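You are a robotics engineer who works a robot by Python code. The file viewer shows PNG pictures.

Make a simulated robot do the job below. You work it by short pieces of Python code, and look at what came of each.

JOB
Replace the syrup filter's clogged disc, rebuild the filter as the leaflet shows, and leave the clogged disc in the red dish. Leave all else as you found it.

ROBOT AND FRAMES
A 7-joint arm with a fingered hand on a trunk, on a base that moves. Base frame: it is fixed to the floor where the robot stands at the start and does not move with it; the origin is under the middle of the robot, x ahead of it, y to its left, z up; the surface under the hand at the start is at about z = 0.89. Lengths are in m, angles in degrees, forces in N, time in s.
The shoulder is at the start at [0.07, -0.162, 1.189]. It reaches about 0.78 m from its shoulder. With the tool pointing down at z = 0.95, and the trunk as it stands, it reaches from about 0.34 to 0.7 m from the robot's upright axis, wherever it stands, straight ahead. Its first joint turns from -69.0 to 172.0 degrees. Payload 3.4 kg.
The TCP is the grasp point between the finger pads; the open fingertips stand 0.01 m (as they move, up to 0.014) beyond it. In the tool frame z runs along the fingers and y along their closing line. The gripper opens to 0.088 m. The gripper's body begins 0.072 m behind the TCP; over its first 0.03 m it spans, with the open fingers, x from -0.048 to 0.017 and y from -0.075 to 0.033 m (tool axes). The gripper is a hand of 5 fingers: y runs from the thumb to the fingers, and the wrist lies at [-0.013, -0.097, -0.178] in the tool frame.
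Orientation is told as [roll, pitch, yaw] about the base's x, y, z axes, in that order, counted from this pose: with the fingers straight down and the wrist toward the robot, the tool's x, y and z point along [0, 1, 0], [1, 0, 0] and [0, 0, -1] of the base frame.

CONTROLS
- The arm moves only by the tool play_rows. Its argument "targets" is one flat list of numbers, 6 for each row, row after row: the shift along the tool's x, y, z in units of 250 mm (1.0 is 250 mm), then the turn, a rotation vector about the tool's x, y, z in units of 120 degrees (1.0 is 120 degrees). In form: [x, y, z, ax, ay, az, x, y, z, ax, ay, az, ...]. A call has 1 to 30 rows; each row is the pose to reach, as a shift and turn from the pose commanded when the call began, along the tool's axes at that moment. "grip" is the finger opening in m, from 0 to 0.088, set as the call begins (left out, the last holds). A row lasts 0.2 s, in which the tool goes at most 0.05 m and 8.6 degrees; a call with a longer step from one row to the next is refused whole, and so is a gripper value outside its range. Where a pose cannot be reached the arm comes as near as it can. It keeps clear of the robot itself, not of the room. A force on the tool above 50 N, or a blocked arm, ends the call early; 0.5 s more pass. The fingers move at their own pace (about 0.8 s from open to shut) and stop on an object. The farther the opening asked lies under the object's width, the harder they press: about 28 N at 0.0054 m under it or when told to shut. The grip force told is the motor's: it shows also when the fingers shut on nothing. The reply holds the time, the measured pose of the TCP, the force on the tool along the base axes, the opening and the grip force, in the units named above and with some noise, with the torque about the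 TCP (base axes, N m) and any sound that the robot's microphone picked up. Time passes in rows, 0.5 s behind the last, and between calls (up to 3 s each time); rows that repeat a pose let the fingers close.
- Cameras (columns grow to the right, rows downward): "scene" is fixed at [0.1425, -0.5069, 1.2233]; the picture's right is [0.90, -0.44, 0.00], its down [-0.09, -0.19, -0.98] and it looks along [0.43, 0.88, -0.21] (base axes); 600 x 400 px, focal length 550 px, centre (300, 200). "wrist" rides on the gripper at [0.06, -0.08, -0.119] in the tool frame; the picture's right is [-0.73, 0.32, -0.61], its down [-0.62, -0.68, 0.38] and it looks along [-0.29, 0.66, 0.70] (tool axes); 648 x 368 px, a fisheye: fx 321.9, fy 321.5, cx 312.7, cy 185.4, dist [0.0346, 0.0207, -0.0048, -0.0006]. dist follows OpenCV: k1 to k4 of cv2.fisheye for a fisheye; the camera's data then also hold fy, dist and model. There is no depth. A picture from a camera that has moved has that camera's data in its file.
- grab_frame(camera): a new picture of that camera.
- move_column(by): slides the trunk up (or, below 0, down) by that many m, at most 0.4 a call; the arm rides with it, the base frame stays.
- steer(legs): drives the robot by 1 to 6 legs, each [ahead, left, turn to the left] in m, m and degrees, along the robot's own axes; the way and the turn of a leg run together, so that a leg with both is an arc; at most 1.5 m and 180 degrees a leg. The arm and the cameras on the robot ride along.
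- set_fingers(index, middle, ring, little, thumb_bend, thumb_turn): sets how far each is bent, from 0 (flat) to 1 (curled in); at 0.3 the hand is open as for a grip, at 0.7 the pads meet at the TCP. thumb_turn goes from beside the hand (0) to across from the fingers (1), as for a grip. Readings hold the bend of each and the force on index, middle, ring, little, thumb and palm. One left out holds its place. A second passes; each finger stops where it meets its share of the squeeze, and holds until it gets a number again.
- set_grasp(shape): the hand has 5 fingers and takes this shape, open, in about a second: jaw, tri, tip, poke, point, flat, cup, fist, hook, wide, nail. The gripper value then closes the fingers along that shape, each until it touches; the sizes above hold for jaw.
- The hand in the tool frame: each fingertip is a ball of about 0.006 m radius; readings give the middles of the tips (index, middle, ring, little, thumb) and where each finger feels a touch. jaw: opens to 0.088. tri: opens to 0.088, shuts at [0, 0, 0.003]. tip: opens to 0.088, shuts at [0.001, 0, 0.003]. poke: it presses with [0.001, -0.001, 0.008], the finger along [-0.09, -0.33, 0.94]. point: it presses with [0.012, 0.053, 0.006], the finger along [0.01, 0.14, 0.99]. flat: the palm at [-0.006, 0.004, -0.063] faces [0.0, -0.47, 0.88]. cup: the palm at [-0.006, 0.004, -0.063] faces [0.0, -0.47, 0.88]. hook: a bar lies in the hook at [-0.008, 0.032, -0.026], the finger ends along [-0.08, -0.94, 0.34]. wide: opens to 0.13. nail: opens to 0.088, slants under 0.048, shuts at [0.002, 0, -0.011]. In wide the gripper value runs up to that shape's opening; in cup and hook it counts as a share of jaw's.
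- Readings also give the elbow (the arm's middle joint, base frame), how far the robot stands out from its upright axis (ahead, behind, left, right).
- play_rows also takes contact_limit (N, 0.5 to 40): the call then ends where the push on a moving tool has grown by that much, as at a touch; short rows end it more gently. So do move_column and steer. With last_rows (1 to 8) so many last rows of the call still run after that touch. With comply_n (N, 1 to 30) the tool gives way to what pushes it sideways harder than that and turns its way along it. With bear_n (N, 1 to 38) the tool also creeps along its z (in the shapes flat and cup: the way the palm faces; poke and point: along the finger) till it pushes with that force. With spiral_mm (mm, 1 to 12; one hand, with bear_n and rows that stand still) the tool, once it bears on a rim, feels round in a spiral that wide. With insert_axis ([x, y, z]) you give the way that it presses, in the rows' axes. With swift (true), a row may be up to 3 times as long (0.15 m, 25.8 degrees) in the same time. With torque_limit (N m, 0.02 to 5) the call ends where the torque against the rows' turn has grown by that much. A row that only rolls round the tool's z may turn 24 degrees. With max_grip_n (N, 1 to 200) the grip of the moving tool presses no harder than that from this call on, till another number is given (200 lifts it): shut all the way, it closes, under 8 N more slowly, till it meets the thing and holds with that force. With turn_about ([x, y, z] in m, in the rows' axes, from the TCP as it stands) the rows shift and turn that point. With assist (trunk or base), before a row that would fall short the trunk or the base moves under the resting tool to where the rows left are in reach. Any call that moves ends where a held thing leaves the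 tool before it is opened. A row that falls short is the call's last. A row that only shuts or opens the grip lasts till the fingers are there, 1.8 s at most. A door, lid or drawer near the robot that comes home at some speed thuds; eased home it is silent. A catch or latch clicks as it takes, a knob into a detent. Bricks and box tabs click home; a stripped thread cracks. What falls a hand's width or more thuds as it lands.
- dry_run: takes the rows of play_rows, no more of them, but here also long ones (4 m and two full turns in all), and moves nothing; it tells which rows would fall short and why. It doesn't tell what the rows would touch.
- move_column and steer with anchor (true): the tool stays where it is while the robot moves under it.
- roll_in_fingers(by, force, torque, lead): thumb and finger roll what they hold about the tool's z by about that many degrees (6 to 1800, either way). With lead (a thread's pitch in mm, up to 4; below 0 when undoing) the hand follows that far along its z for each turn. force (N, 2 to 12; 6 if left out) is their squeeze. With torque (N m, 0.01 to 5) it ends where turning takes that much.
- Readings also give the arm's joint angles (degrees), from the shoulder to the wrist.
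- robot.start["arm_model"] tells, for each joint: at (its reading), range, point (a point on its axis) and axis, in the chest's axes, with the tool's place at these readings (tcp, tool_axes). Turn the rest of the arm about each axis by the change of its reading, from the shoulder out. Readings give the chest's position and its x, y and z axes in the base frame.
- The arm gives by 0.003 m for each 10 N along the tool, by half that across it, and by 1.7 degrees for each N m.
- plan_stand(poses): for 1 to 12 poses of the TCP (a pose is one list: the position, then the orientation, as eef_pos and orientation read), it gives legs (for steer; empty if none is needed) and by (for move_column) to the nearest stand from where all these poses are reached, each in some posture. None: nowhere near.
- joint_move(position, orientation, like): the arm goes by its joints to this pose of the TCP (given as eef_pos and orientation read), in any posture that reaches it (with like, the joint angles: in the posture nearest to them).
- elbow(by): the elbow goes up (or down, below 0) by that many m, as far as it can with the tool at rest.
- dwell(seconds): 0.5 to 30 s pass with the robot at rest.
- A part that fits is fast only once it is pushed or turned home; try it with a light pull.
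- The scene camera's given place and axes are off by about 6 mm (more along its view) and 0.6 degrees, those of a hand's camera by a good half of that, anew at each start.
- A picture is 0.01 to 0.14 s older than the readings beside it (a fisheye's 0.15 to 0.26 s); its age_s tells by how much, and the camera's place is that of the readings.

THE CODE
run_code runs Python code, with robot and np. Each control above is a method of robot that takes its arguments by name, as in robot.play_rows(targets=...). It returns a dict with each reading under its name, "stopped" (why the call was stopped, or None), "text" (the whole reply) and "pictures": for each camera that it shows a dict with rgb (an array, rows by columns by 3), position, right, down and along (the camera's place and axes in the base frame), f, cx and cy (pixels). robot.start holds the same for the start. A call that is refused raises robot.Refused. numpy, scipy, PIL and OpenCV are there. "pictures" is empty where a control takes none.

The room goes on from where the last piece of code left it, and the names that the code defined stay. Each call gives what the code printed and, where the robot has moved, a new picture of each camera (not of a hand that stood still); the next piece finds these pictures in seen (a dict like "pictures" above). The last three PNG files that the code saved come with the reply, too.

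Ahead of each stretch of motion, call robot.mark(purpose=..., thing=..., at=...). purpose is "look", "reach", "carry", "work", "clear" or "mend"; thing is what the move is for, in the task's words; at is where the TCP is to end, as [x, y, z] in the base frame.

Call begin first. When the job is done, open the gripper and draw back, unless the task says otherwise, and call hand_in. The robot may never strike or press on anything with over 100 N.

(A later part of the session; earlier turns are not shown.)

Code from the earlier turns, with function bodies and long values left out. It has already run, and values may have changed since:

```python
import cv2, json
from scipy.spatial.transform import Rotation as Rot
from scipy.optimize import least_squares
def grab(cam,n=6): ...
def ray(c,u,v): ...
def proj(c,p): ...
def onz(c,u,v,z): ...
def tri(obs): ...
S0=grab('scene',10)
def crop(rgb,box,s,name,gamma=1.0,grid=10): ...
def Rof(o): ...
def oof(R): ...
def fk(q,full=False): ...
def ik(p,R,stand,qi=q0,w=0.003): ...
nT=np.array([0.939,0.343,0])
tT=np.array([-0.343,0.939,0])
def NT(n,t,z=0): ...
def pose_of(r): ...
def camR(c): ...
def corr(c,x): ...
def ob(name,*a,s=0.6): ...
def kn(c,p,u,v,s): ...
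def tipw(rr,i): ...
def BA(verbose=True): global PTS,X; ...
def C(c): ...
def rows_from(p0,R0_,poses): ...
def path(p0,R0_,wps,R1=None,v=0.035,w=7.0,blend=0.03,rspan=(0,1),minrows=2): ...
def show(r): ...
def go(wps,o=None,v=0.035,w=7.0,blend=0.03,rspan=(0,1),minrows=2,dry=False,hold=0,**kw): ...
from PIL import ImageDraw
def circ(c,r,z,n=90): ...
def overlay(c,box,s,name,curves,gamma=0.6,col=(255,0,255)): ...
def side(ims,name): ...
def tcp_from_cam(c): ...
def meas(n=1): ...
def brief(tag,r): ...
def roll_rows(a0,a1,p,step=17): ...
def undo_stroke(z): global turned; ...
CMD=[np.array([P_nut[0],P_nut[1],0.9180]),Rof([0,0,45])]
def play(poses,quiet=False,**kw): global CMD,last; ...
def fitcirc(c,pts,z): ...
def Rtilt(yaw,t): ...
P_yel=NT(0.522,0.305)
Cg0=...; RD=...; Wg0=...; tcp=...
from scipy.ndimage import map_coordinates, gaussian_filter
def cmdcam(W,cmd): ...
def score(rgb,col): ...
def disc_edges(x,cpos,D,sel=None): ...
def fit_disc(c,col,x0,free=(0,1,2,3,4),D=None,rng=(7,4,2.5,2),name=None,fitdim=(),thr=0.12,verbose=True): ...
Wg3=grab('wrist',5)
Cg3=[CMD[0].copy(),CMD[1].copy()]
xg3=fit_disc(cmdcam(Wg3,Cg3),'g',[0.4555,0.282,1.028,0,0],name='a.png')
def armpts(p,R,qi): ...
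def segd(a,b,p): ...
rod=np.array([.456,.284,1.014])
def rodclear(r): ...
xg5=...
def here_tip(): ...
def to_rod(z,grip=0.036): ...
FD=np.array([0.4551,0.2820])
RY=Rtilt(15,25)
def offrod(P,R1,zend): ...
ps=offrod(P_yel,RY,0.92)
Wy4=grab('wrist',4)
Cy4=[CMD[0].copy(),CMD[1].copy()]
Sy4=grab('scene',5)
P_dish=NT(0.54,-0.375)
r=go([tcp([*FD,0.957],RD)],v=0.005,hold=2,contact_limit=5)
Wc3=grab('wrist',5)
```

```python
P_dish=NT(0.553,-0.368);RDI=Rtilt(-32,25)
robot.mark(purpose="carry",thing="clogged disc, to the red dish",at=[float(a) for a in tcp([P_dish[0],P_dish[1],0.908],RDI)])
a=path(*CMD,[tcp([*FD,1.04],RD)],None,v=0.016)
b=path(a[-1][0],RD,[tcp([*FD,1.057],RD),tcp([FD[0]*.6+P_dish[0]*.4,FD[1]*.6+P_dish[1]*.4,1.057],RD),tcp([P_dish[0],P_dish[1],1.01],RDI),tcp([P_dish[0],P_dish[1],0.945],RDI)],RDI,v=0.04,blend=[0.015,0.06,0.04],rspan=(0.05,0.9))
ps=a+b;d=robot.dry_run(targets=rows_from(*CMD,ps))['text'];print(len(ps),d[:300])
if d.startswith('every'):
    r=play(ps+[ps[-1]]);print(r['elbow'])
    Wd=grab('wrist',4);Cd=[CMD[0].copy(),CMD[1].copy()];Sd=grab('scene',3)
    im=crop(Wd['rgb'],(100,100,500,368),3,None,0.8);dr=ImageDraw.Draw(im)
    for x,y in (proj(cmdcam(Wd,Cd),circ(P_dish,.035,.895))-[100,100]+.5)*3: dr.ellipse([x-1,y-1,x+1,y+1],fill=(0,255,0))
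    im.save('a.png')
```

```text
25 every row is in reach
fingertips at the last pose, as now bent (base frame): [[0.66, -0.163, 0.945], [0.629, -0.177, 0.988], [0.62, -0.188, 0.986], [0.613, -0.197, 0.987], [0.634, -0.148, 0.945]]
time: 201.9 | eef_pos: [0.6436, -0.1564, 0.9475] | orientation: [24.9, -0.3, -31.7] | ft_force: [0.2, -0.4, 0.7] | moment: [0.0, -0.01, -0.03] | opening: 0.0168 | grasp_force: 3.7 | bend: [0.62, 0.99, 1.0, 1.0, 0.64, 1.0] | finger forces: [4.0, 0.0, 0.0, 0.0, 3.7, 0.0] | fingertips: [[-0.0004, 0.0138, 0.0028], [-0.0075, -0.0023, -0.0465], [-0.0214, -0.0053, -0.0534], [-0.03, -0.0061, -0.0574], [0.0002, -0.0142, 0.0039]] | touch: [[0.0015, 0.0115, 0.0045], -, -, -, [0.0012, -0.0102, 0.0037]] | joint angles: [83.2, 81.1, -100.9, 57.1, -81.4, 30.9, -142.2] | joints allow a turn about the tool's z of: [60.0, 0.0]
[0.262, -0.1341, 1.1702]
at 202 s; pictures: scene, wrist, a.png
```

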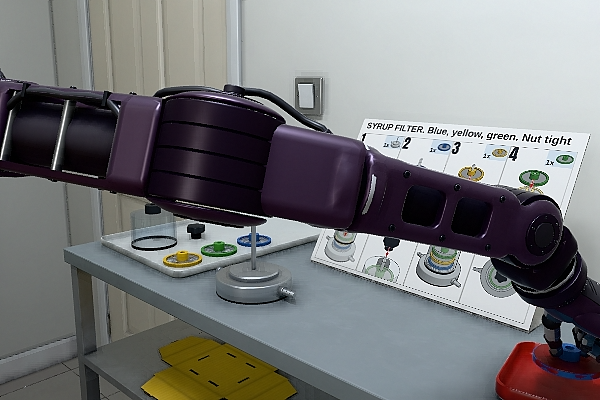

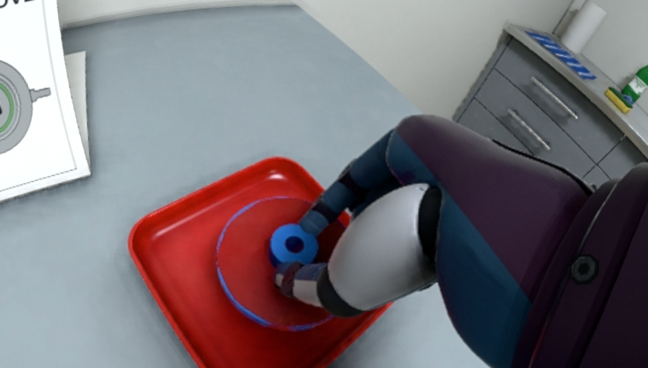

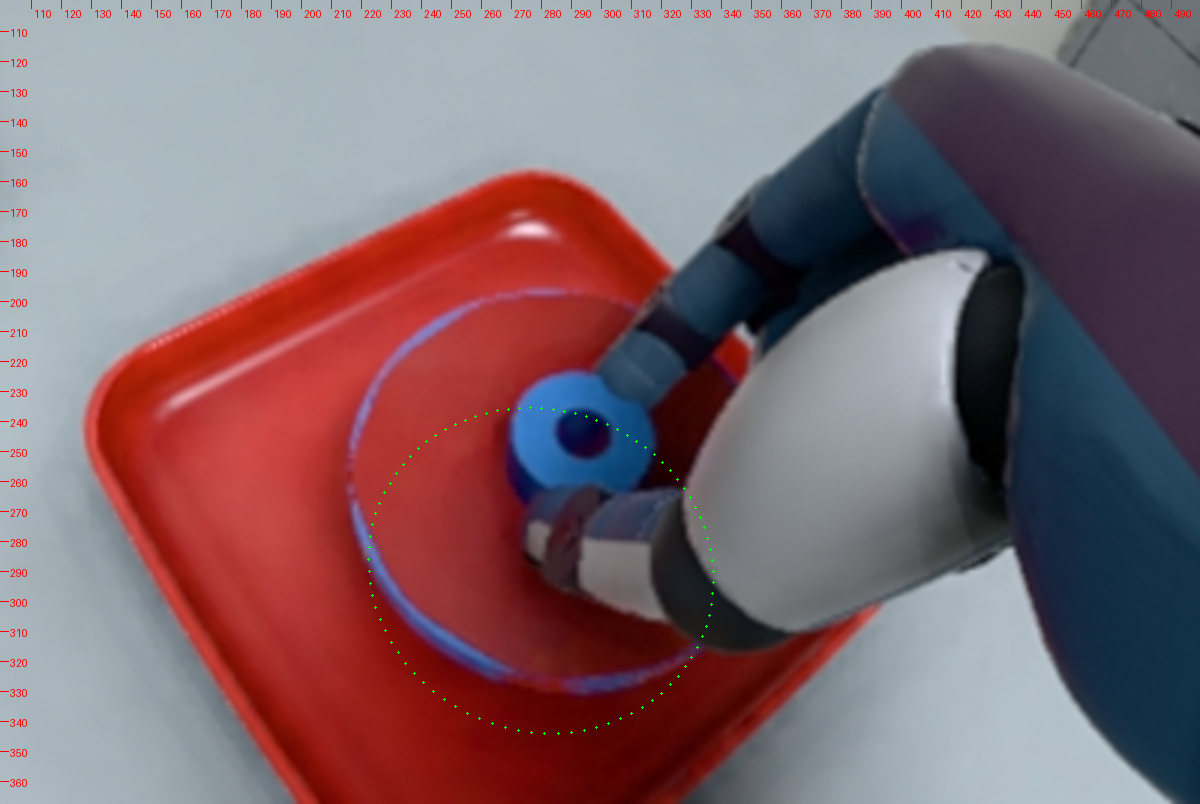

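```python
cd=cmdcam(Wd,Cd)
for u,v in ((128,242),(275,157),(325,192),(393,302),(333,366),(200,366)):
    p=onz(cd,u,v,0.909);print(round(p@nT,3),round(p@tT,3))
r=go([tcp([P_dish[0],P_dish[1],0.901],RDI)],v=0.008,contact_limit=2.0);
if r['stopped'] and here_tip()[2]<0.912:
    robot.mark(purpose="clear",thing="clogged disc",at=[float(a) for a in CMD[0]])
    r=play([tuple(CMD)],grip=0.036,quiet=True);brief('open',r)
```

```text
0.608 -0.294
0.636 -0.406
0.595 -0.424
0.509 -0.417
0.498 -0.364
0.529 -0.305
time: 204.3 | eef_pos: [0.6456, -0.1559, 0.9121] | orientation: [24.9, -0.3, -31.7] | ft_force: [0.4, 0.1, -0.4] | moment: [-0.02, 0.02, -0.01] | opening: 0.0172 | grasp_force: 4.6 | bend: [0.62, 0.99, 1.0, 1.0, 0.63, 1.0] | finger forces: [4.5, 0.1, 0.0, 0.0, 4.2, 0.0] | fingertips: [[-0.0004, 0.0138, 0.0028], [-0.0075, -0.0023, -0.0465], [-0.0214, -0.0053, -0.0534], [-0.0298, -0.0058, -0.0586], [-0.0001, -0.0138, 0.0021]] | touch: [[0.0, 0.0104, 0.0042], -, -, -, [0.0018, -0.0086, 0.0025]] | joint angles: [76.2, 78.5, -101.0, 53.7, -74.5, 25.0, -146.2] | joints allow a turn about the tool's z of: [60.0, 0.0] | stopped in row 7: the force on the tool changed by as much as was asked; the commanded pose now lies on the row's line, as far along as the tool got
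open None t 205.7 cmd [ 0.6451 -0.1571  0.9116] eef [0.6453, -0.1561, 0.9123] cam [ 0.6447 -0.1548  0.9114] [ 25.   -0.1 -31.7] F [0.33, 0.04, -0.07] M [-0.02, -0.05, 0.0] op 0.0361 0.0 tips [0.0002, 0.0241, 0.003] [-0.0002, -0.0248, 0.0035]
at 206 s; pictures: scene, wrist
```

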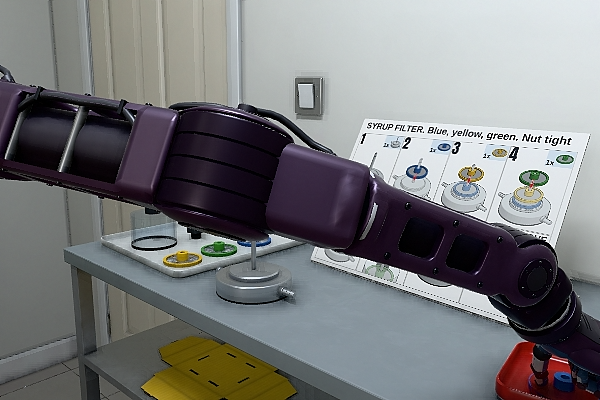

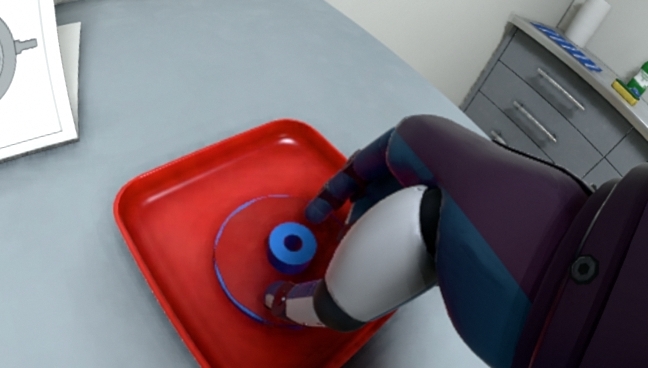

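```python
RB=Rtilt(5,25);P_blue=np.array([0.552,0.5265])
q,e,pts=armpts(tcp([*P_blue,.908],RB),RB,np.array([85,23,-100,96,-138,59,-69.]));print(q.round(),e,min(segd(pts[3],pts[4],rod),segd(pts[4],pts[5],rod)))
robot.mark(purpose="reach",thing="clean blue disc",at=[float(a) for a in tcp([*P_blue,0.908],RB)])
h=here_tip()
wp=[tcp([h[0],h[1],1.0],CMD[1]),tcp(NT(0.55,-0.05,1.07),RB),tcp(NT(0.58,0.17,1.07),RB),tcp([*P_blue,1.02],RB),tcp([*P_blue,0.938],RB)]
ps=path(*CMD,wp,RB,v=0.045,blend=[0.06,0.08,0.08,0.05],rspan=(0.08,0.55))
d=robot.dry_run(targets=rows_from(*CMD,ps))['text'];print(len(ps),d[:300])
if d.startswith('every'):
    r=play(ps+[ps[-1]]*2);print(rodclear(r))
    Wn0=grab('wrist',5);Cn0=[CMD[0].copy(),CMD[1].copy()]
    xn0=fit_disc(cmdcam(Wn0,Cn0),'b',[*P_blue,0.896,0,0],free=(0,1,2),name='a.png')
    print(fit_disc(cmdcam(Wn0,Cn0),'b',[*xn0[:2],0.8965,0,0],free=(0,1)))
```

```text
[  82.   12. -103.   65. -131.   46.  -78.] 3.115173145541221e-06 0.09603712931133104
25 every row is in reach
fingertips at the last pose, as now bent (base frame): [[0.575, 0.529, 0.938], [0.55, 0.502, 0.973], [0.549, 0.487, 0.974], [0.549, 0.475, 0.975], [0.526, 0.525, 0.938]]
time: 211.9 | eef_pos: [0.5502, 0.5275, 0.9401] | orientation: [25.0, -0.1, 5.1] | ft_force: [-0.8, -0.2, -0.2] | mean force: [0.0, 0.09, -0.52] | moment: [0.02, 0.0, -0.01] | opening: 0.0361 | grasp_force: 0.1 | bend: [0.53, 0.93, 0.95, 0.96, 0.54, 1.0] | finger forces: [0.0, 0.0, 0.1, 0.0, 0.0, 0.0] | fingertips: [[0.0002, 0.0241, 0.003], [-0.0078, -0.0029, -0.0402], [-0.0206, -0.0056, -0.0457], [-0.0314, -0.0074, -0.0511], [-0.0002, -0.0248, 0.0035]] | joint angles: [83.2, 13.9, -95.8, 68.7, -130.6, 52.4, -83.1] | joints allow a turn about the tool's z of: [50.0, -40.0]
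(np.float64(0.108), [0.3817, 0.1861, 1.1397])
b bottom [0.5525 0.5261 0.8976] tilt [0. 0.] n 184 rms 0.41 {}
b bottom [0.553  0.5263 0.8965] tilt [0. 0.] n 184 rms 0.4 {}
[0.5529628  0.52630352 0.8965     0.         0.        ]
at 212 s; pictures: scene, wrist, a.png
```

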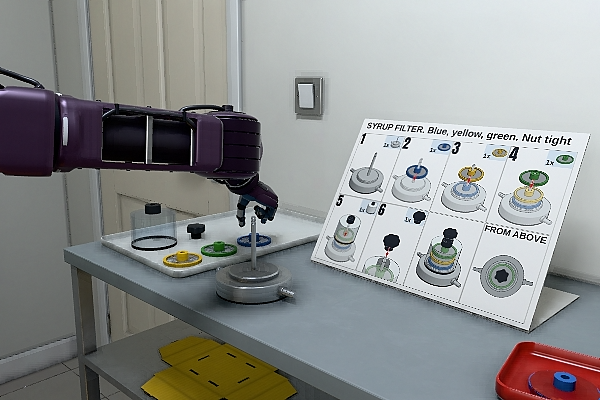

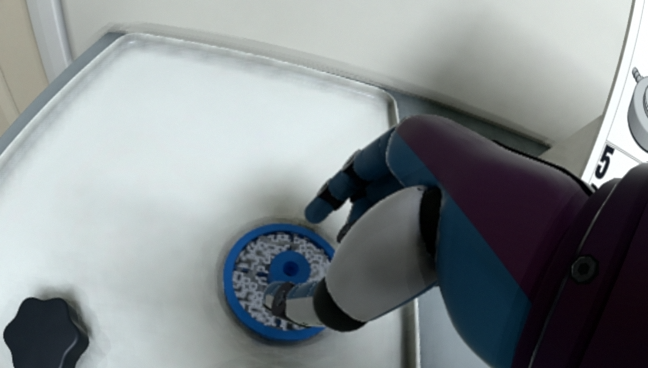

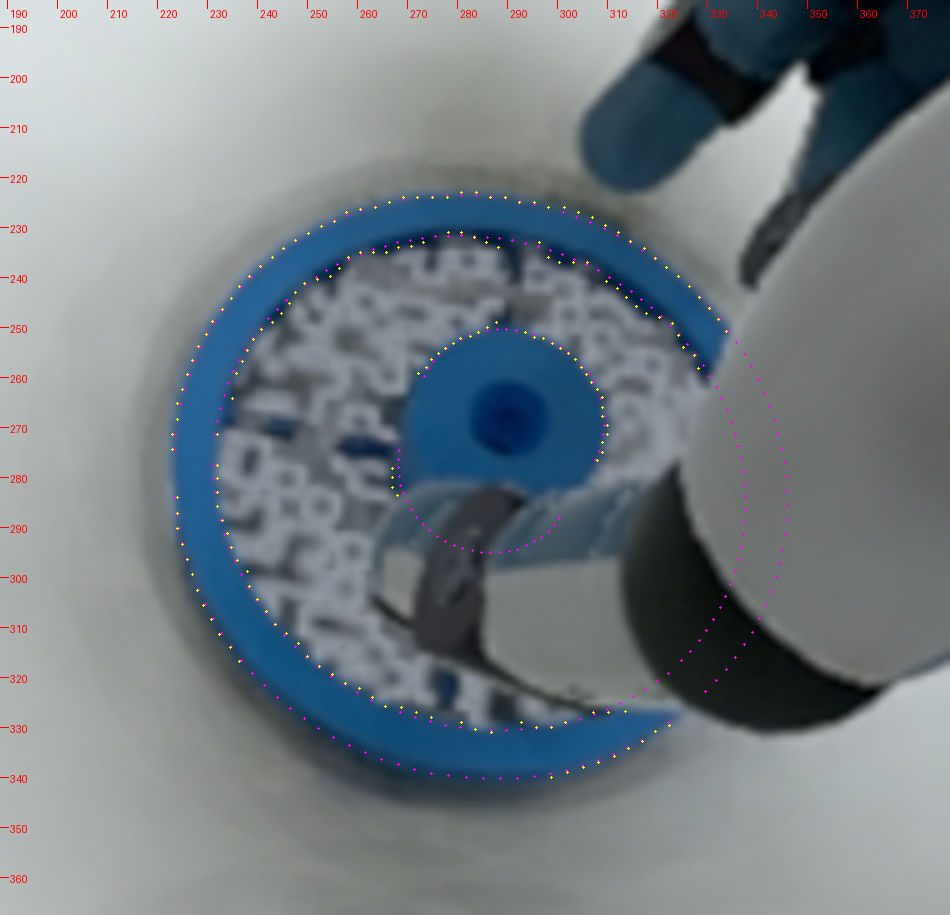

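```python
r=go([tcp([0.5534,0.5263,0.9092],RB)],v=0.01,hold=2,quiet=True);brief('down',r);print(r['finger forces'],rodclear(r))
Wn1=grab('wrist',5);Cn1=[CMD[0].copy(),CMD[1].copy()]
xn1=fit_disc(cmdcam(Wn1,Cn1),'b',xn0)
e=xn1[:2]+RB[:2,1]*0.0007-here_tip()[:2];print('offset',e, here_tip()[2]-xn1[2])
if np.linalg.norm(e)<0.003:
    r=play([(CMD[0]+[e[0],e[1],0],RB)]*5,grip=0,max_grip_n=9)
    Wn2=grab('wrist',5);Cn2=[CMD[0].copy(),CMD[1].copy()]
    xn2=fit_disc(cmdcam(Wn2,Cn2),'b',xn1,name='a.png');print(xn2[:3]-here_tip())
```

```text
down None t 213.2 cmd [0.5538 0.5251 0.9119] eef [0.5531, 0.5241, 0.9107] cam [0.5531 0.5248 0.9116] [24.9 -0.1  5.2] F [0.18, -0.5, 0.66] M [0.01, 0.02, 0.03] op 0.0363 0.0 tips [0.0002, 0.0241, 0.003] [-0.0002, -0.0248, 0.0035]
[0.0, 0.0, 0.0, 0.0, 0.3, 0.0] (np.float64(0.087), [0.3779, 0.1909, 1.1254])
b bottom [0.5525 0.5281 0.8982] tilt [0.1 0.4] n 144 rms 0.45 {}
offset [-0.00020866  0.00181478] 0.01098343367625021
time: 214.7 | eef_pos: [0.5534, 0.5278, 0.9113] | orientation: [24.9, -0.1, 5.2] | ft_force: [-0.4, -0.2, 0.7] | mean force: [0.04, -0.53, -0.35] | moment: [0.01, 0.0, -0.01] | opening: 0.0163 | grasp_force: 8.8 | bend: [0.63, 0.96, 0.97, 0.98, 0.62, 1.0] | finger forces: [8.1, 0.0, 0.1, 0.0, 8.2, 0.0] | fingertips: [[0.0, 0.0125, 0.0026], [-0.008, -0.0027, -0.0422], [-0.0212, -0.006, -0.0484], [-0.0299, -0.0072, -0.0541], [-0.0005, -0.0147, 0.0012]] | touch: [[0.0012, 0.0104, 0.0029], -, -, -, [-0.0006, -0.0113, 0.0019]] | joint angles: [80.2, 12.6, -96.7, 65.3, -132.8, 49.3, -82.7] | joints allow a turn about the tool's z of: [50.0, -40.0]
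b bottom [0.5513 0.5273 0.8983] tilt [0.2 0.6] n 148 rms 0.39 {}
[-0.00189782 -0.0008241  -0.01088725]
at 215 s; pictures: scene, wrist, a.png
```

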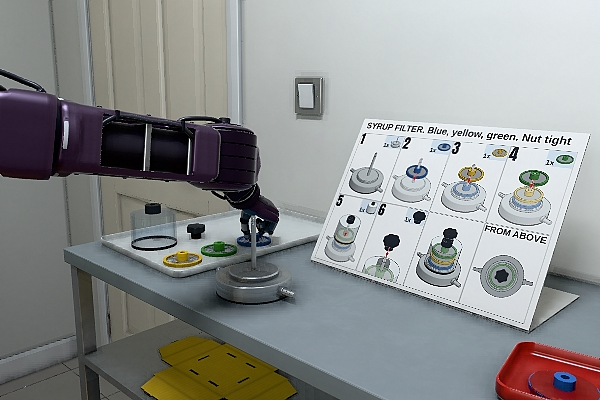

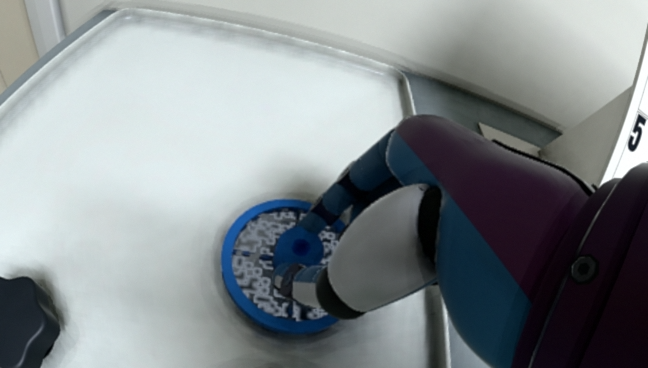

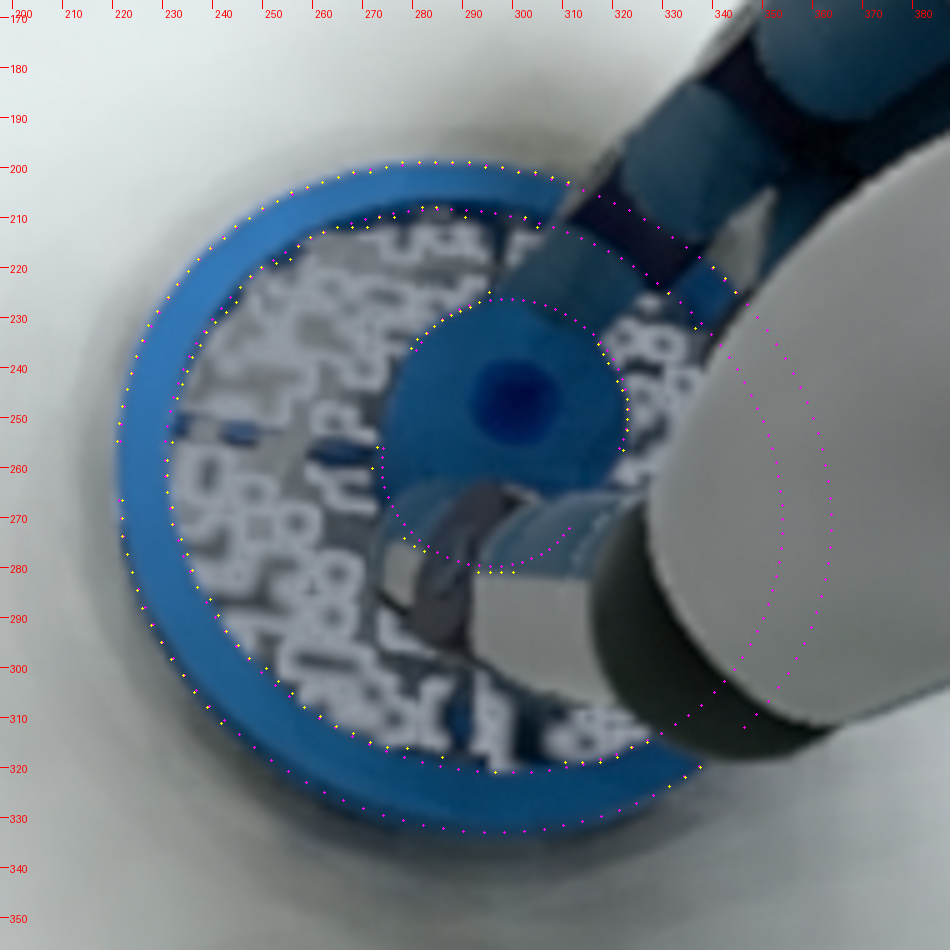

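```python
def carry_to_rod(xy,z=1.035):
    h=here_tip()
    wp=[tcp([h[0],h[1],1.0],CMD[1]),tcp([xy[0]*.65+h[0]*.35,xy[1]*.65+h[1]*.35,1.055],RD),tcp([xy[0],xy[1],1.05],RD),tcp([xy[0],xy[1],z],RD)]
    ps=path(*CMD,wp,RD,v=0.03,blend=[0.05,0.04,0.014],rspan=(0.15,0.8))
    r=play(ps+[ps[-1]]*2,quiet=True);brief('hover',r);return r
robot.mark(purpose="carry",thing="clean blue disc, onto the rod",at=[float(a) for a in tcp([0.456,0.283,0.942],RD)])
r=carry_to_rod([0.4563,0.2830])
Wn3=grab('wrist',6);Cn3=[CMD[0].copy(),CMD[1].copy()];Sn3=grab('scene',6)
xn3=fit_disc(cmdcam(Wn3,Cn3),'b',[0.455,0.282,1.024,0,0],name='a.png');print(xn3[:3]-here_tip())
crop(Sn3['rgb'],(220,180,290,240),14,'c.png',0.7)
```

```text
hover None t 218.5 cmd [0.457  0.2819 1.0377] eef [0.4566, 0.2819, 1.038] cam [0.4561 0.2823 1.0385] [24.8 -0.1 19.9] F [0.13, 0.09, 0.03] M [0.02, -0.02, -0.02] op 0.0146 8.6 tips [0.0003, 0.0129, 0.0042] [0.001, -0.0151, 0.0024]
b bottom [0.4544 0.2826 1.0239] tilt [1.7 1.7] n 191 rms 0.32 {}
[-0.00189137 -0.00037439 -0.01108699]
at 219 s; pictures: scene, wrist, a.png, c.png
```

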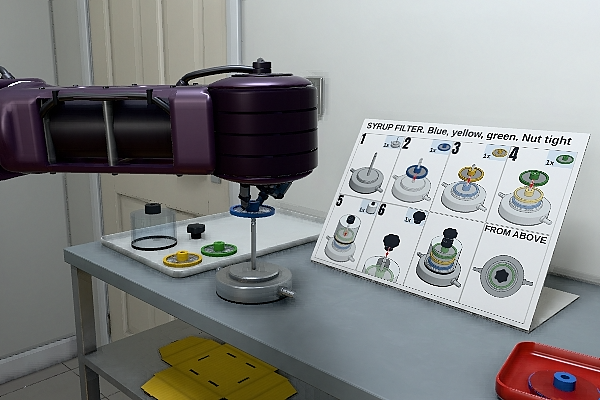

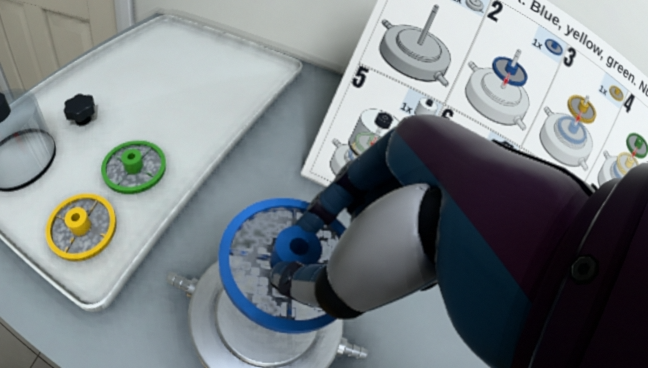

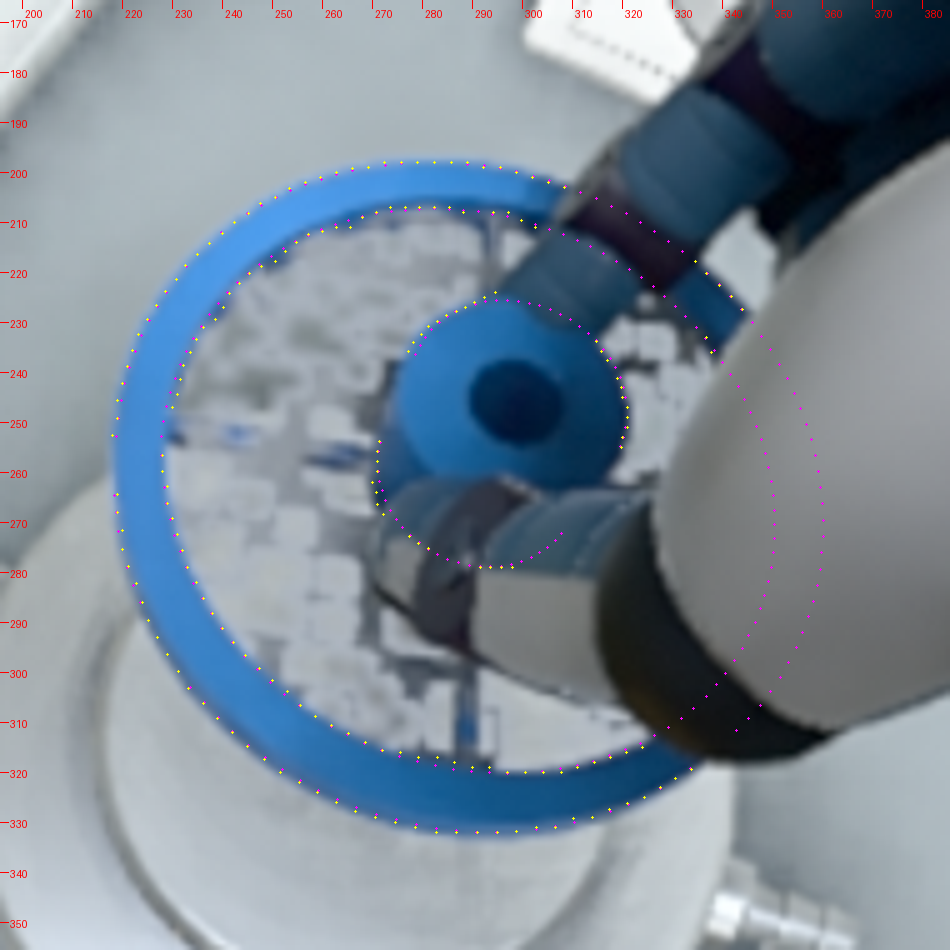

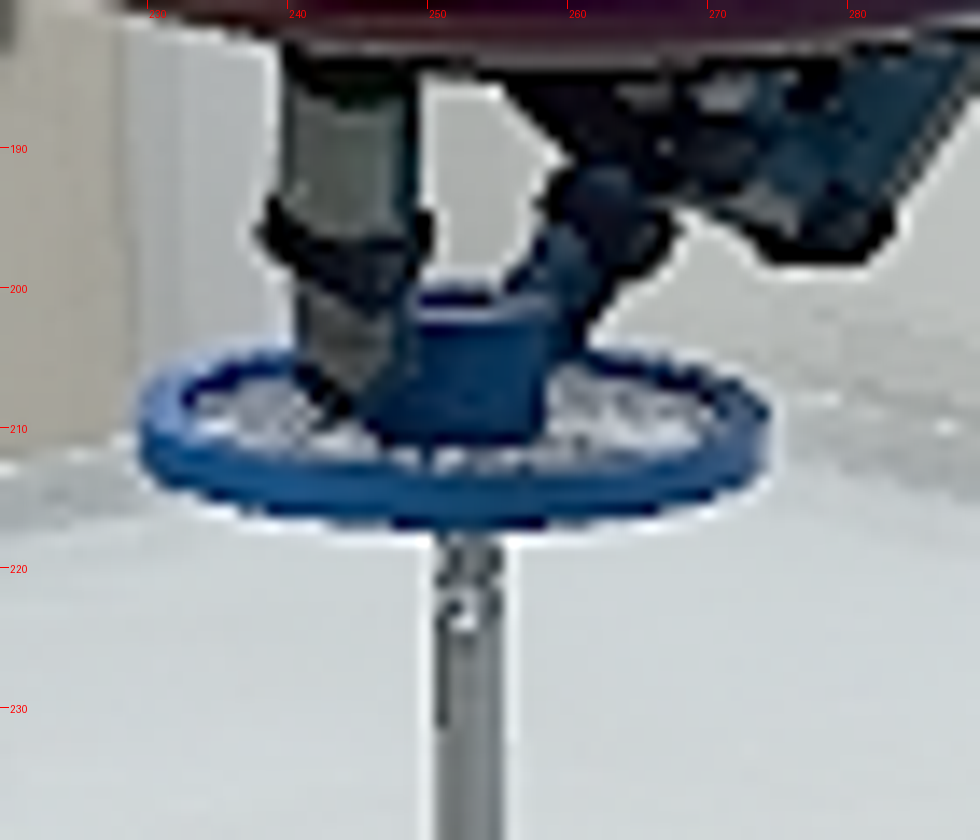

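```python
def gray(W): return np.asarray(W['rgb']).mean(2).astype(np.float32)
def match(Wa,Wb,uv,pred,h=10,s=7):
    A=gray(Wa);B=gray(Wb);k=4
    def patch(I,c,hh):
        g=np.arange(-hh,hh+1e-6,1/k);V,U=np.meshgrid(c[1]+g,c[0]+g,indexing='ij');return map_coordinates(I,[V,U],order=3,mode='nearest').astype(np.float32)
    m=cv2.matchTemplate(patch(B,pred,h+s),patch(A,uv,h),cv2.TM_CCOEFF_NORMED);j,i=np.unravel_index(m.argmax(),m.shape)
    def sub(a,b,c): return 0.5*(a-c)/(a-2*b+c)
    if not(0<i<m.shape[1]-1 and 0<j<m.shape[0]-1): return np.array(pred),0
    return np.array(pred)+[(i+sub(*m[j,i-1:i+2]))/k-s,(j+sub(*m[j-1:j+2,i]))/k-s],m.max()
cref=cmdcam(Wg0,Cg0)
def onleaf(c,u,v):
    a=PTS['leafc'];b=onz(C(S0),529,331,0.891);t=tri([(C(S0),366,119),(cref,384,-1)])[0] if False else None
    e=(b-a)/np.linalg.norm(b-a);nh=np.array([-e[1],e[0],0]);nh*=np.sign(nh@nT);up=nh*np.sin(np.radians(28))+np.array([0,0,1])*np.cos(np.radians(28))
    n=np.cross(e,up);d=ray(c,u,v);o=np.array(c['position']);return o+d*((a-o)@n)/(d@n)
LM=[((183,285),0.907,8),((357,352),0.907,7),((308,172),0.893,6),((95,302),0.903,10),((296,66),0.903,9),((80,108),0.912,13),((420,60),None,14),((497,92),None,14),((573,140),None,14),((160,20),0.9,10)]
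LMW=[onz(cref,*uv,z) if z else onleaf(cref,*uv) for uv,z,h in LM]
xr=fit_disc(cref,'g',[0.4552,0.2816,0.9628,0,0],free=(0,1,2))
d=ray(cref,292.5,267.5);o=np.array(cref['position'])
for z in (1.012,1.015,1.018): print(z,onz(cref,292.5,267.5,z).round(4))
def localise(W,cmd,skip=(),verbose=True):
    c=cmdcam(W,cmd);obs=[]
    for i,((uv,z,h),P) in enumerate(zip(LM,LMW)):
        if i in skip: continue
        q,sc=match(Wg0,W,uv,proj(c,P)[0],h)
        if sc>0.85: obs.append((i,P,q,sc))
    def mk(y):
        c2=dict(c);c2['position']=np.array(c['position'])+y[:3]/1000;c2['right'],c2['down'],c2['along']=(Rot.from_rotvec(np.radians(y[3:])).as_matrix()@camR(c)).T;return c2
    s=least_squares(lambda y:np.r_[np.ravel([(proj(mk(y),P)[0]-q)/0.25 for i,P,q,sc in obs]),y[3:]/0.3],np.zeros(6),loss='soft_l1')
    if verbose: print('shift',s.x.round(2),[(i,round(float(sc),2),(proj(mk(s.x),P)[0]-q).round(1).tolist()) for i,P,q,sc in obs])
    return mk(s.x)
c3=localise(Wn3,Cn3);xa=fit_disc(c3,'b',xn3)
cgg=localise(Wg3,Cg3);fit_disc(cgg,'g',xg3);fit_disc(cgg,'y',[0.455,0.2816,0.946,0,0],free=(0,1))
```

```text
g bottom [0.4552 0.2816 0.9628] tilt [0. 0.] n 206 rms 0.3 {}
1.012 [0.4557 0.2824 1.012 ]
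1.015 [0.4543 0.2819 1.015 ]
1.018 [0.4529 0.2814 1.018 ]
shift [ 0.17 -0.6  -2.65 -0.25  0.03 -0.14] [(0, 0.92, [-0.3, 0.2]), (1, 0.93, [0.0, -0.1]), (2, 0.99, [-0.0, -0.1]), (3, 0.99, [0.1, -0.1]), (4, 0.98, [-0.0, 0.0]), (5, 1.0, [-0.1, 0.1]), (6, 0.96, [0.8, 0.4]), (7, 0.98, [-0.1, -0.1]), (8, 1.0, [0.0, -0.1]), (9, 0.99, [0.1, 0.0])]
b bottom [0.4546 0.2813 1.0211] tilt [1.5 1.7] n 191 rms 0.33 {}
shift [-0.2  -0.44 -3.26 -0.04 -0.08 -0.04] [(0, 0.94, [0.0, -0.0]), (1, 0.97, [0.1, -0.0]), (2, 0.98, [0.0, 0.1]), (3, 0.99, [-0.0, 0.1]), (4, 0.97, [-0.2, -0.2]), (5, 0.99, [0.0, -0.1]), (6, 0.96, [-1.3, -0.6]), (7, 0.98, [0.1, 0.1]), (8, 1.0, [0.1, 0.2]), (9, 0.99, [0.2, 0.1])]
g bottom [0.4543 0.2818 1.0256] tilt [-0.3 -0. ] n 182 rms 0.39 {}
y bottom [0.4543 0.2815 0.946 ] tilt [0. 0.] n 105 rms 0.67 {}
at 219 s; pictures: none, as the robot has not moved
```

```python
h=here_tip();xy=h[:2]+[0.0011,0.0004]
r=go([tcp([*xy,1.032],RD),tcp([*xy,1.005],RD)],v=0.005,blend=0.001,contact_limit=2.5,hold=1)
print(here_tip())
Wn4=grab('wrist',4);Sn4=grab('scene',4)
crop(Wn4['rgb'],(200,160,380,345),5,'a.png',0.6)
crop(Sn4['rgb'],(220,190,290,250),12,'c.png',0.7)
```

```text
time: 220.5 | eef_pos: [0.4577, 0.283, 1.0075] | orientation: [24.8, -0.1, 19.9] | ft_force: [-0.1, 0.8, -0.1] | moment: [0.0, -0.02, 0.01] | opening: 0.0146 | grasp_force: 9.1 | bend: [0.63, 1.0, 1.0, 1.0, 0.63, 1.0] | finger forces: [8.5, 0.0, 0.0, 0.0, 8.7, 0.1] | fingertips: [[0.0003, 0.0129, 0.0042], [-0.007, -0.0027, -0.049], [-0.0211, -0.0039, -0.0554], [-0.0302, -0.0048, -0.0584], [0.001, -0.0151, 0.0024]] | touch: [[0.0021, 0.0091, 0.0039], -, -, -, [0.0007, -0.0109, 0.0031]] | joint angles: [88.7, 66.7, -91.7, 124.3, -119.0, 52.0, -101.7] | joints allow a turn about the tool's z of: [130.0, -30.0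]
[0.4574 0.2834 1.005 ]
at 221 s; pictures: scene, wrist, a.png, c.png
```

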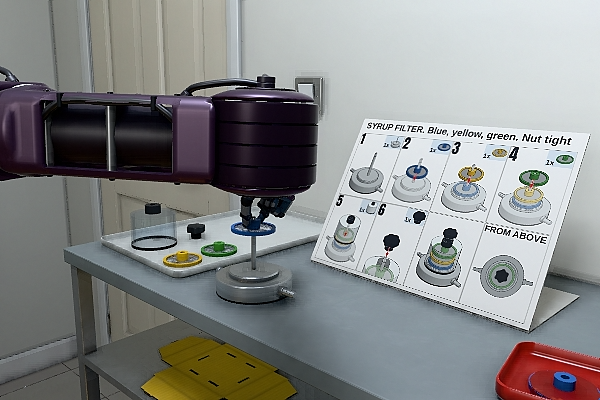

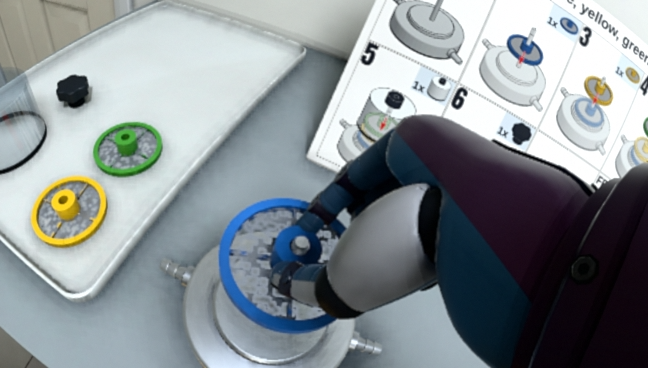

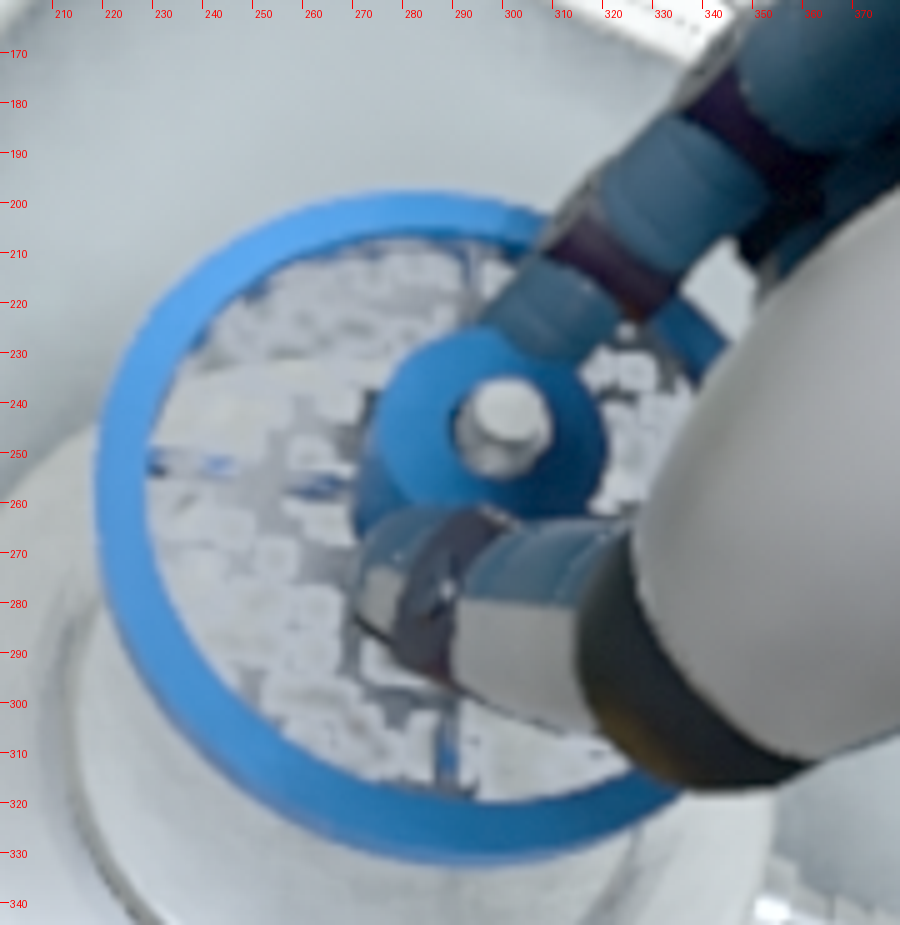

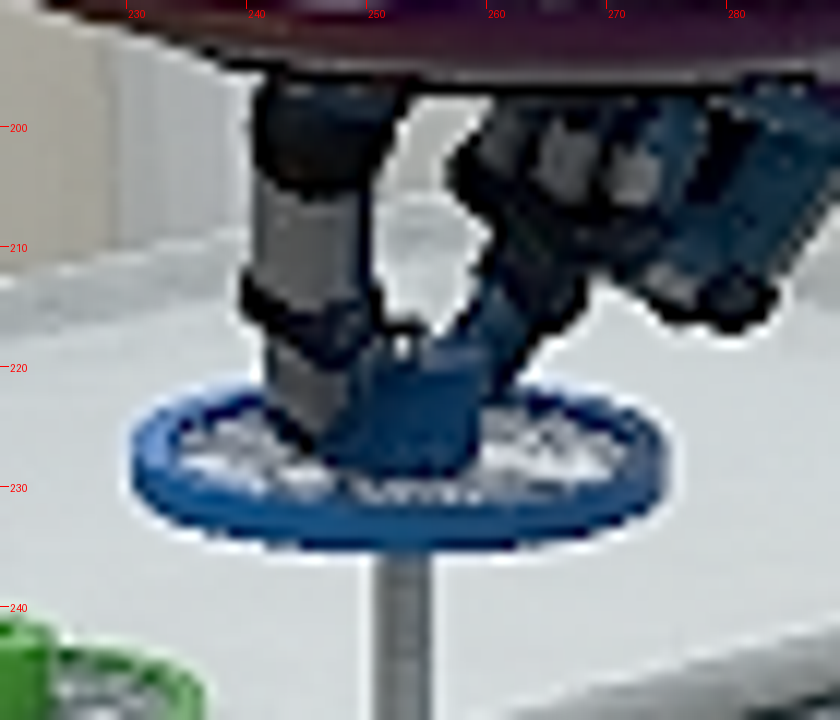

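```python
r=go([tcp([xy[0]-0.0004,xy[1]+0.0003,0.936],RD)],v=0.008,contact_limit=3.0)
print(here_tip())
```

```text
time: 224.1 | eef_pos: [0.4574, 0.282, 0.9421] | orientation: [24.8, -0.1, 19.9] | ft_force: [1.0, -0.4, 1.2] | moment: [0.0, 0.0, 0.02] | opening: 0.0146 | grasp_force: 9.0 | bend: [0.63, 1.0, 1.0, 1.0, 0.63, 1.0] | finger forces: [8.7, 0.0, 0.0, 0.1, 9.4, 0.0] | fingertips: [[0.0003, 0.0129, 0.0042], [-0.007, -0.0027, -0.049], [-0.0204, -0.0026, -0.0547], [-0.0302, -0.0048, -0.0584], [0.0007, -0.0147, 0.003]] | touch: [[0.0028, 0.0108, 0.0041], -, -, -, [0.001, -0.0115, 0.0021]] | joint angles: [79.4, 65.3, -95.4, 121.7, -132.4, 44.8, -96.3] | joints allow a turn about the tool's z of: [150.0, -20.0] | stopped in row 11: the force on the tool changed by as much as was asked; the commanded pose now lies on the row's line, as far along as the tool got
[0.45702132 0.28368401 0.93967855]
at 224 s; pictures: scene, wrist
```

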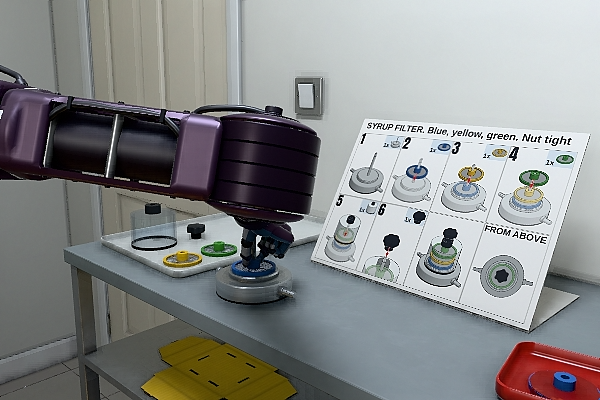

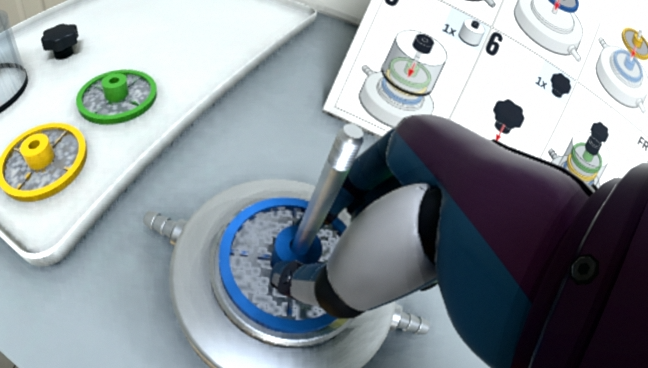

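```python
robot.mark(purpose="clear",thing="clean blue disc",at=[float(a) for a in CMD[0]])
r=play([tuple(CMD)],grip=0.036,quiet=True);brief('open',r)
Wn5=grab('wrist',5);Cn5=[CMD[0].copy(),CMD[1].copy()];fit_disc(cmdcam(Wn5,Cn5),'b',[0.455,0.283,0.929,0,0])
def fetch(P,R1,col,z=0.9097):
    h=here_tip()
    wp=[tcp([h[0],h[1],1.058],RD),tcp([h[0]*.6+P[0]*.4,h[1]*.6+P[1]*.4,1.056],RD),tcp([P[0],P[1],z+0.08],R1),tcp([P[0],P[1],z+0.012],R1)]
    ps=path(*CMD,wp,R1,v=0.03,blend=[0.028,0.04,0.04],rspan=(0.4,0.88))
    ps+=[(tcp([P[0],P[1],z+k],R1),R1) for k in (0.005,0,0,0)]
    r=play(ps,quiet=True);brief('at disc',r);print(r['finger forces'],rodclear(r))
    W=grab('wrist',5);x=fit_disc(cmdcam(W,CMD),col,[P[0]-.0007,P[1],z-0.0115,0,0],name='a.png')
    e=x[:2]+R1[:2,1]*0.0007-here_tip()[:2];print('offset',e,here_tip()[2]-x[2]);return x,e
robot.mark(purpose="reach",thing="yellow disc",at=[float(a) for a in tcp([0.385,0.4642,0.9095],RY)])
x,e=fetch([0.385,0.4642],RY,'y')
```

```text
open None t 226.4 cmd [0.4577 0.2826 0.9424] eef [0.4573, 0.2839, 0.9416] cam [0.4576 0.2833 0.9419] [24.8 -0.  19.9] F [0.18, 0.02, 1.27] M [0.0, 0.05, 0.02] op 0.0345 0.0 tips [0.0006, 0.0237, 0.004] [0.0016, -0.0232, 0.0025]
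b bottom [0.4548 0.2825 0.9299] tilt [0.7 0.9] n 175 rms 0.43 {}
at disc None t 230.8 cmd [0.3856 0.4631 0.9124] eef [0.3848, 0.4635, 0.9133] cam [0.3845 0.4639 0.9116] [25.   0.1 15.4] F [-0.14, -0.21, -0.12] M [0.01, 0.03, -0.02] op 0.0365 0.1 tips [-0.0002, 0.0244, 0.0027] [-0.0002, -0.025, 0.0027]
[0.1, 0.1, 0.0, 0.0, 0.1, 0.0] (np.float64(0.128), [0.3858, 0.1079, 1.1244])
y bottom [0.3834 0.4635 0.8986] tilt [0.2 0.1] n 160 rms 0.41 {}
offset [-0.00091663 -0.00052533] 0.011097338932690826
at 231 s; pictures: scene, wrist, a.png
```

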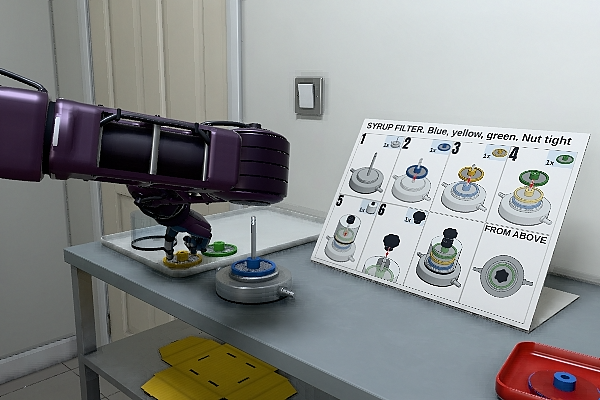

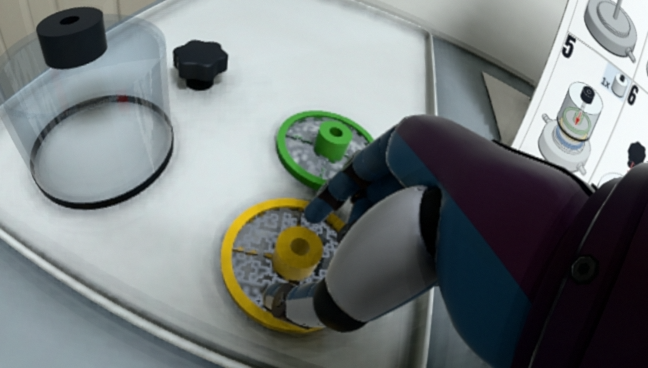

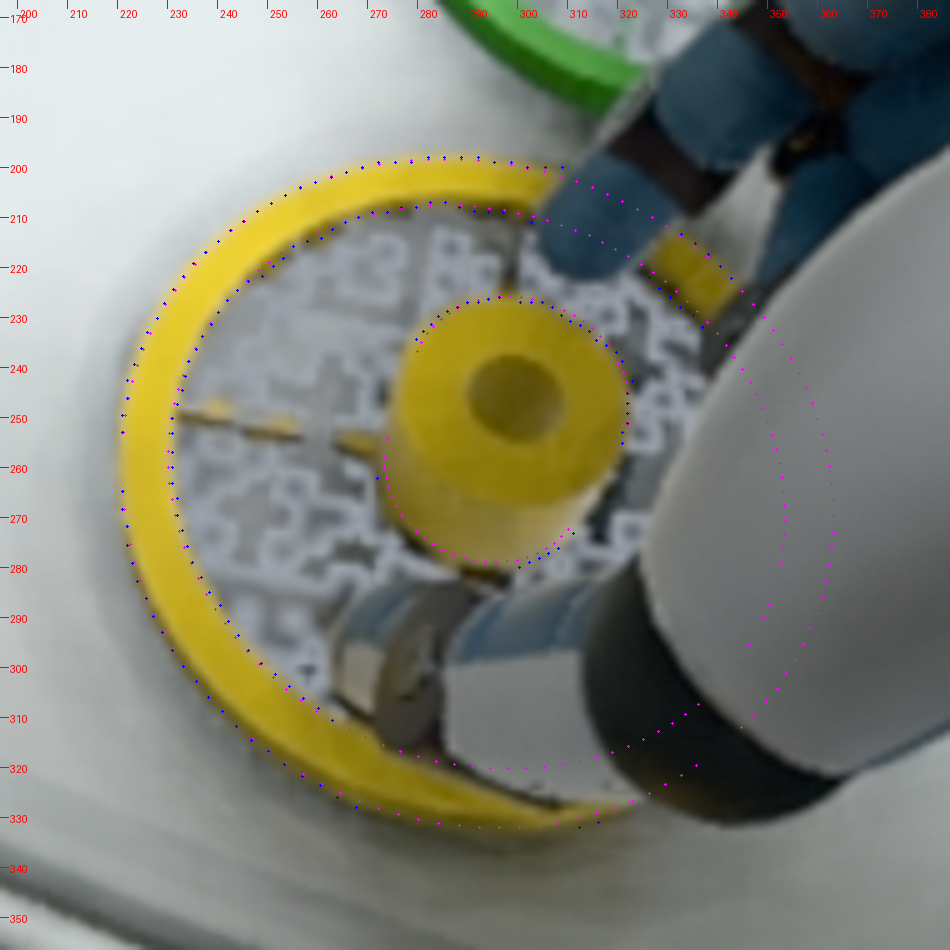

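```python
def grip_and_hover(col,name,zseat):
    r=play([tuple(CMD)]*5,grip=0,max_grip_n=9,quiet=True);brief('shut',r);print(r['finger forces'],r.get('touch'))
    if not(0.012<r['opening']<0.023 and r['finger forces'][0]>2): return None
    robot.mark(purpose="carry",thing=name+", onto the rod",at=[float(a) for a in tcp([0.457,0.283,zseat],RD)])
    r=carry_to_rod([0.4570,0.2832])
    W=grab('wrist',6);S=grab('scene',6)
    c=localise(W,CMD);h=here_tip()
    x=fit_disc(c,col,[0.4552,0.282,1.021,0,0],name='a.png');print('rod - disc',(np.array([0.4555,0.2818])-x[:2]).round(4))
    crop(S['rgb'],(220,180,290,240),14,'c.png',0.7);return x
xh=grip_and_hover('y','yellow disc',0.958)
```

```text
shut None t 232.9 cmd [0.3856 0.4631 0.9124] eef [0.3847, 0.4634, 0.9133] cam [0.3844 0.4638 0.9117] [25.   0.1 15.4] F [0.07, 0.08, 0.25] M [-0.01, 0.0, -0.02] op 0.0167 9.0 tips [-0.0005, 0.0129, 0.0028] [-0.0005, -0.0147, 0.002]
[8.5, 0.0, 0.0, 0.0, 8.5, 0.0] [[0.0001, 0.0095, 0.0031], None, None, None, [-0.0015, -0.0111, 0.0016]]
hover None t 236.0 cmd [0.4577 0.2821 1.0377] eef [0.4584, 0.2843, 1.0373] cam [0.4574 0.2839 1.0368] [25.1 -0.3 19.9] F [0.32, -0.11, -0.34] M [0.0, -0.02, 0.01] op 0.0167 9.4 tips [-0.0005, 0.0129, 0.0028] [-0.0005, -0.0147, 0.002]
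shift [ 0.61  0.18 -2.66  0.16  0.08 -0.19] [(0, 0.91, [0.4, -0.2]), (1, 0.97, [-0.2, -0.0]), (2, 0.99, [-0.0, 0.1]), (3, 0.99, [-0.2, -0.0]), (4, 0.98, [-0.2, -0.1]), (5, 0.99, [-0.1, 0.1]), (6, 0.97, [0.8, 0.3]), (7, 1.0, [-0.0, -0.1]), (8, 1.0, [0.1, -0.1]), (9, 0.99, [0.1, -0.0])]
y bottom [0.4558 0.2825 1.0214] tilt [0.4 2.3] n 179 rms 0.42 {}
rod - disc [-0.0003 -0.0007]
at 236 s; pictures: scene, wrist, a.png, c.png
```

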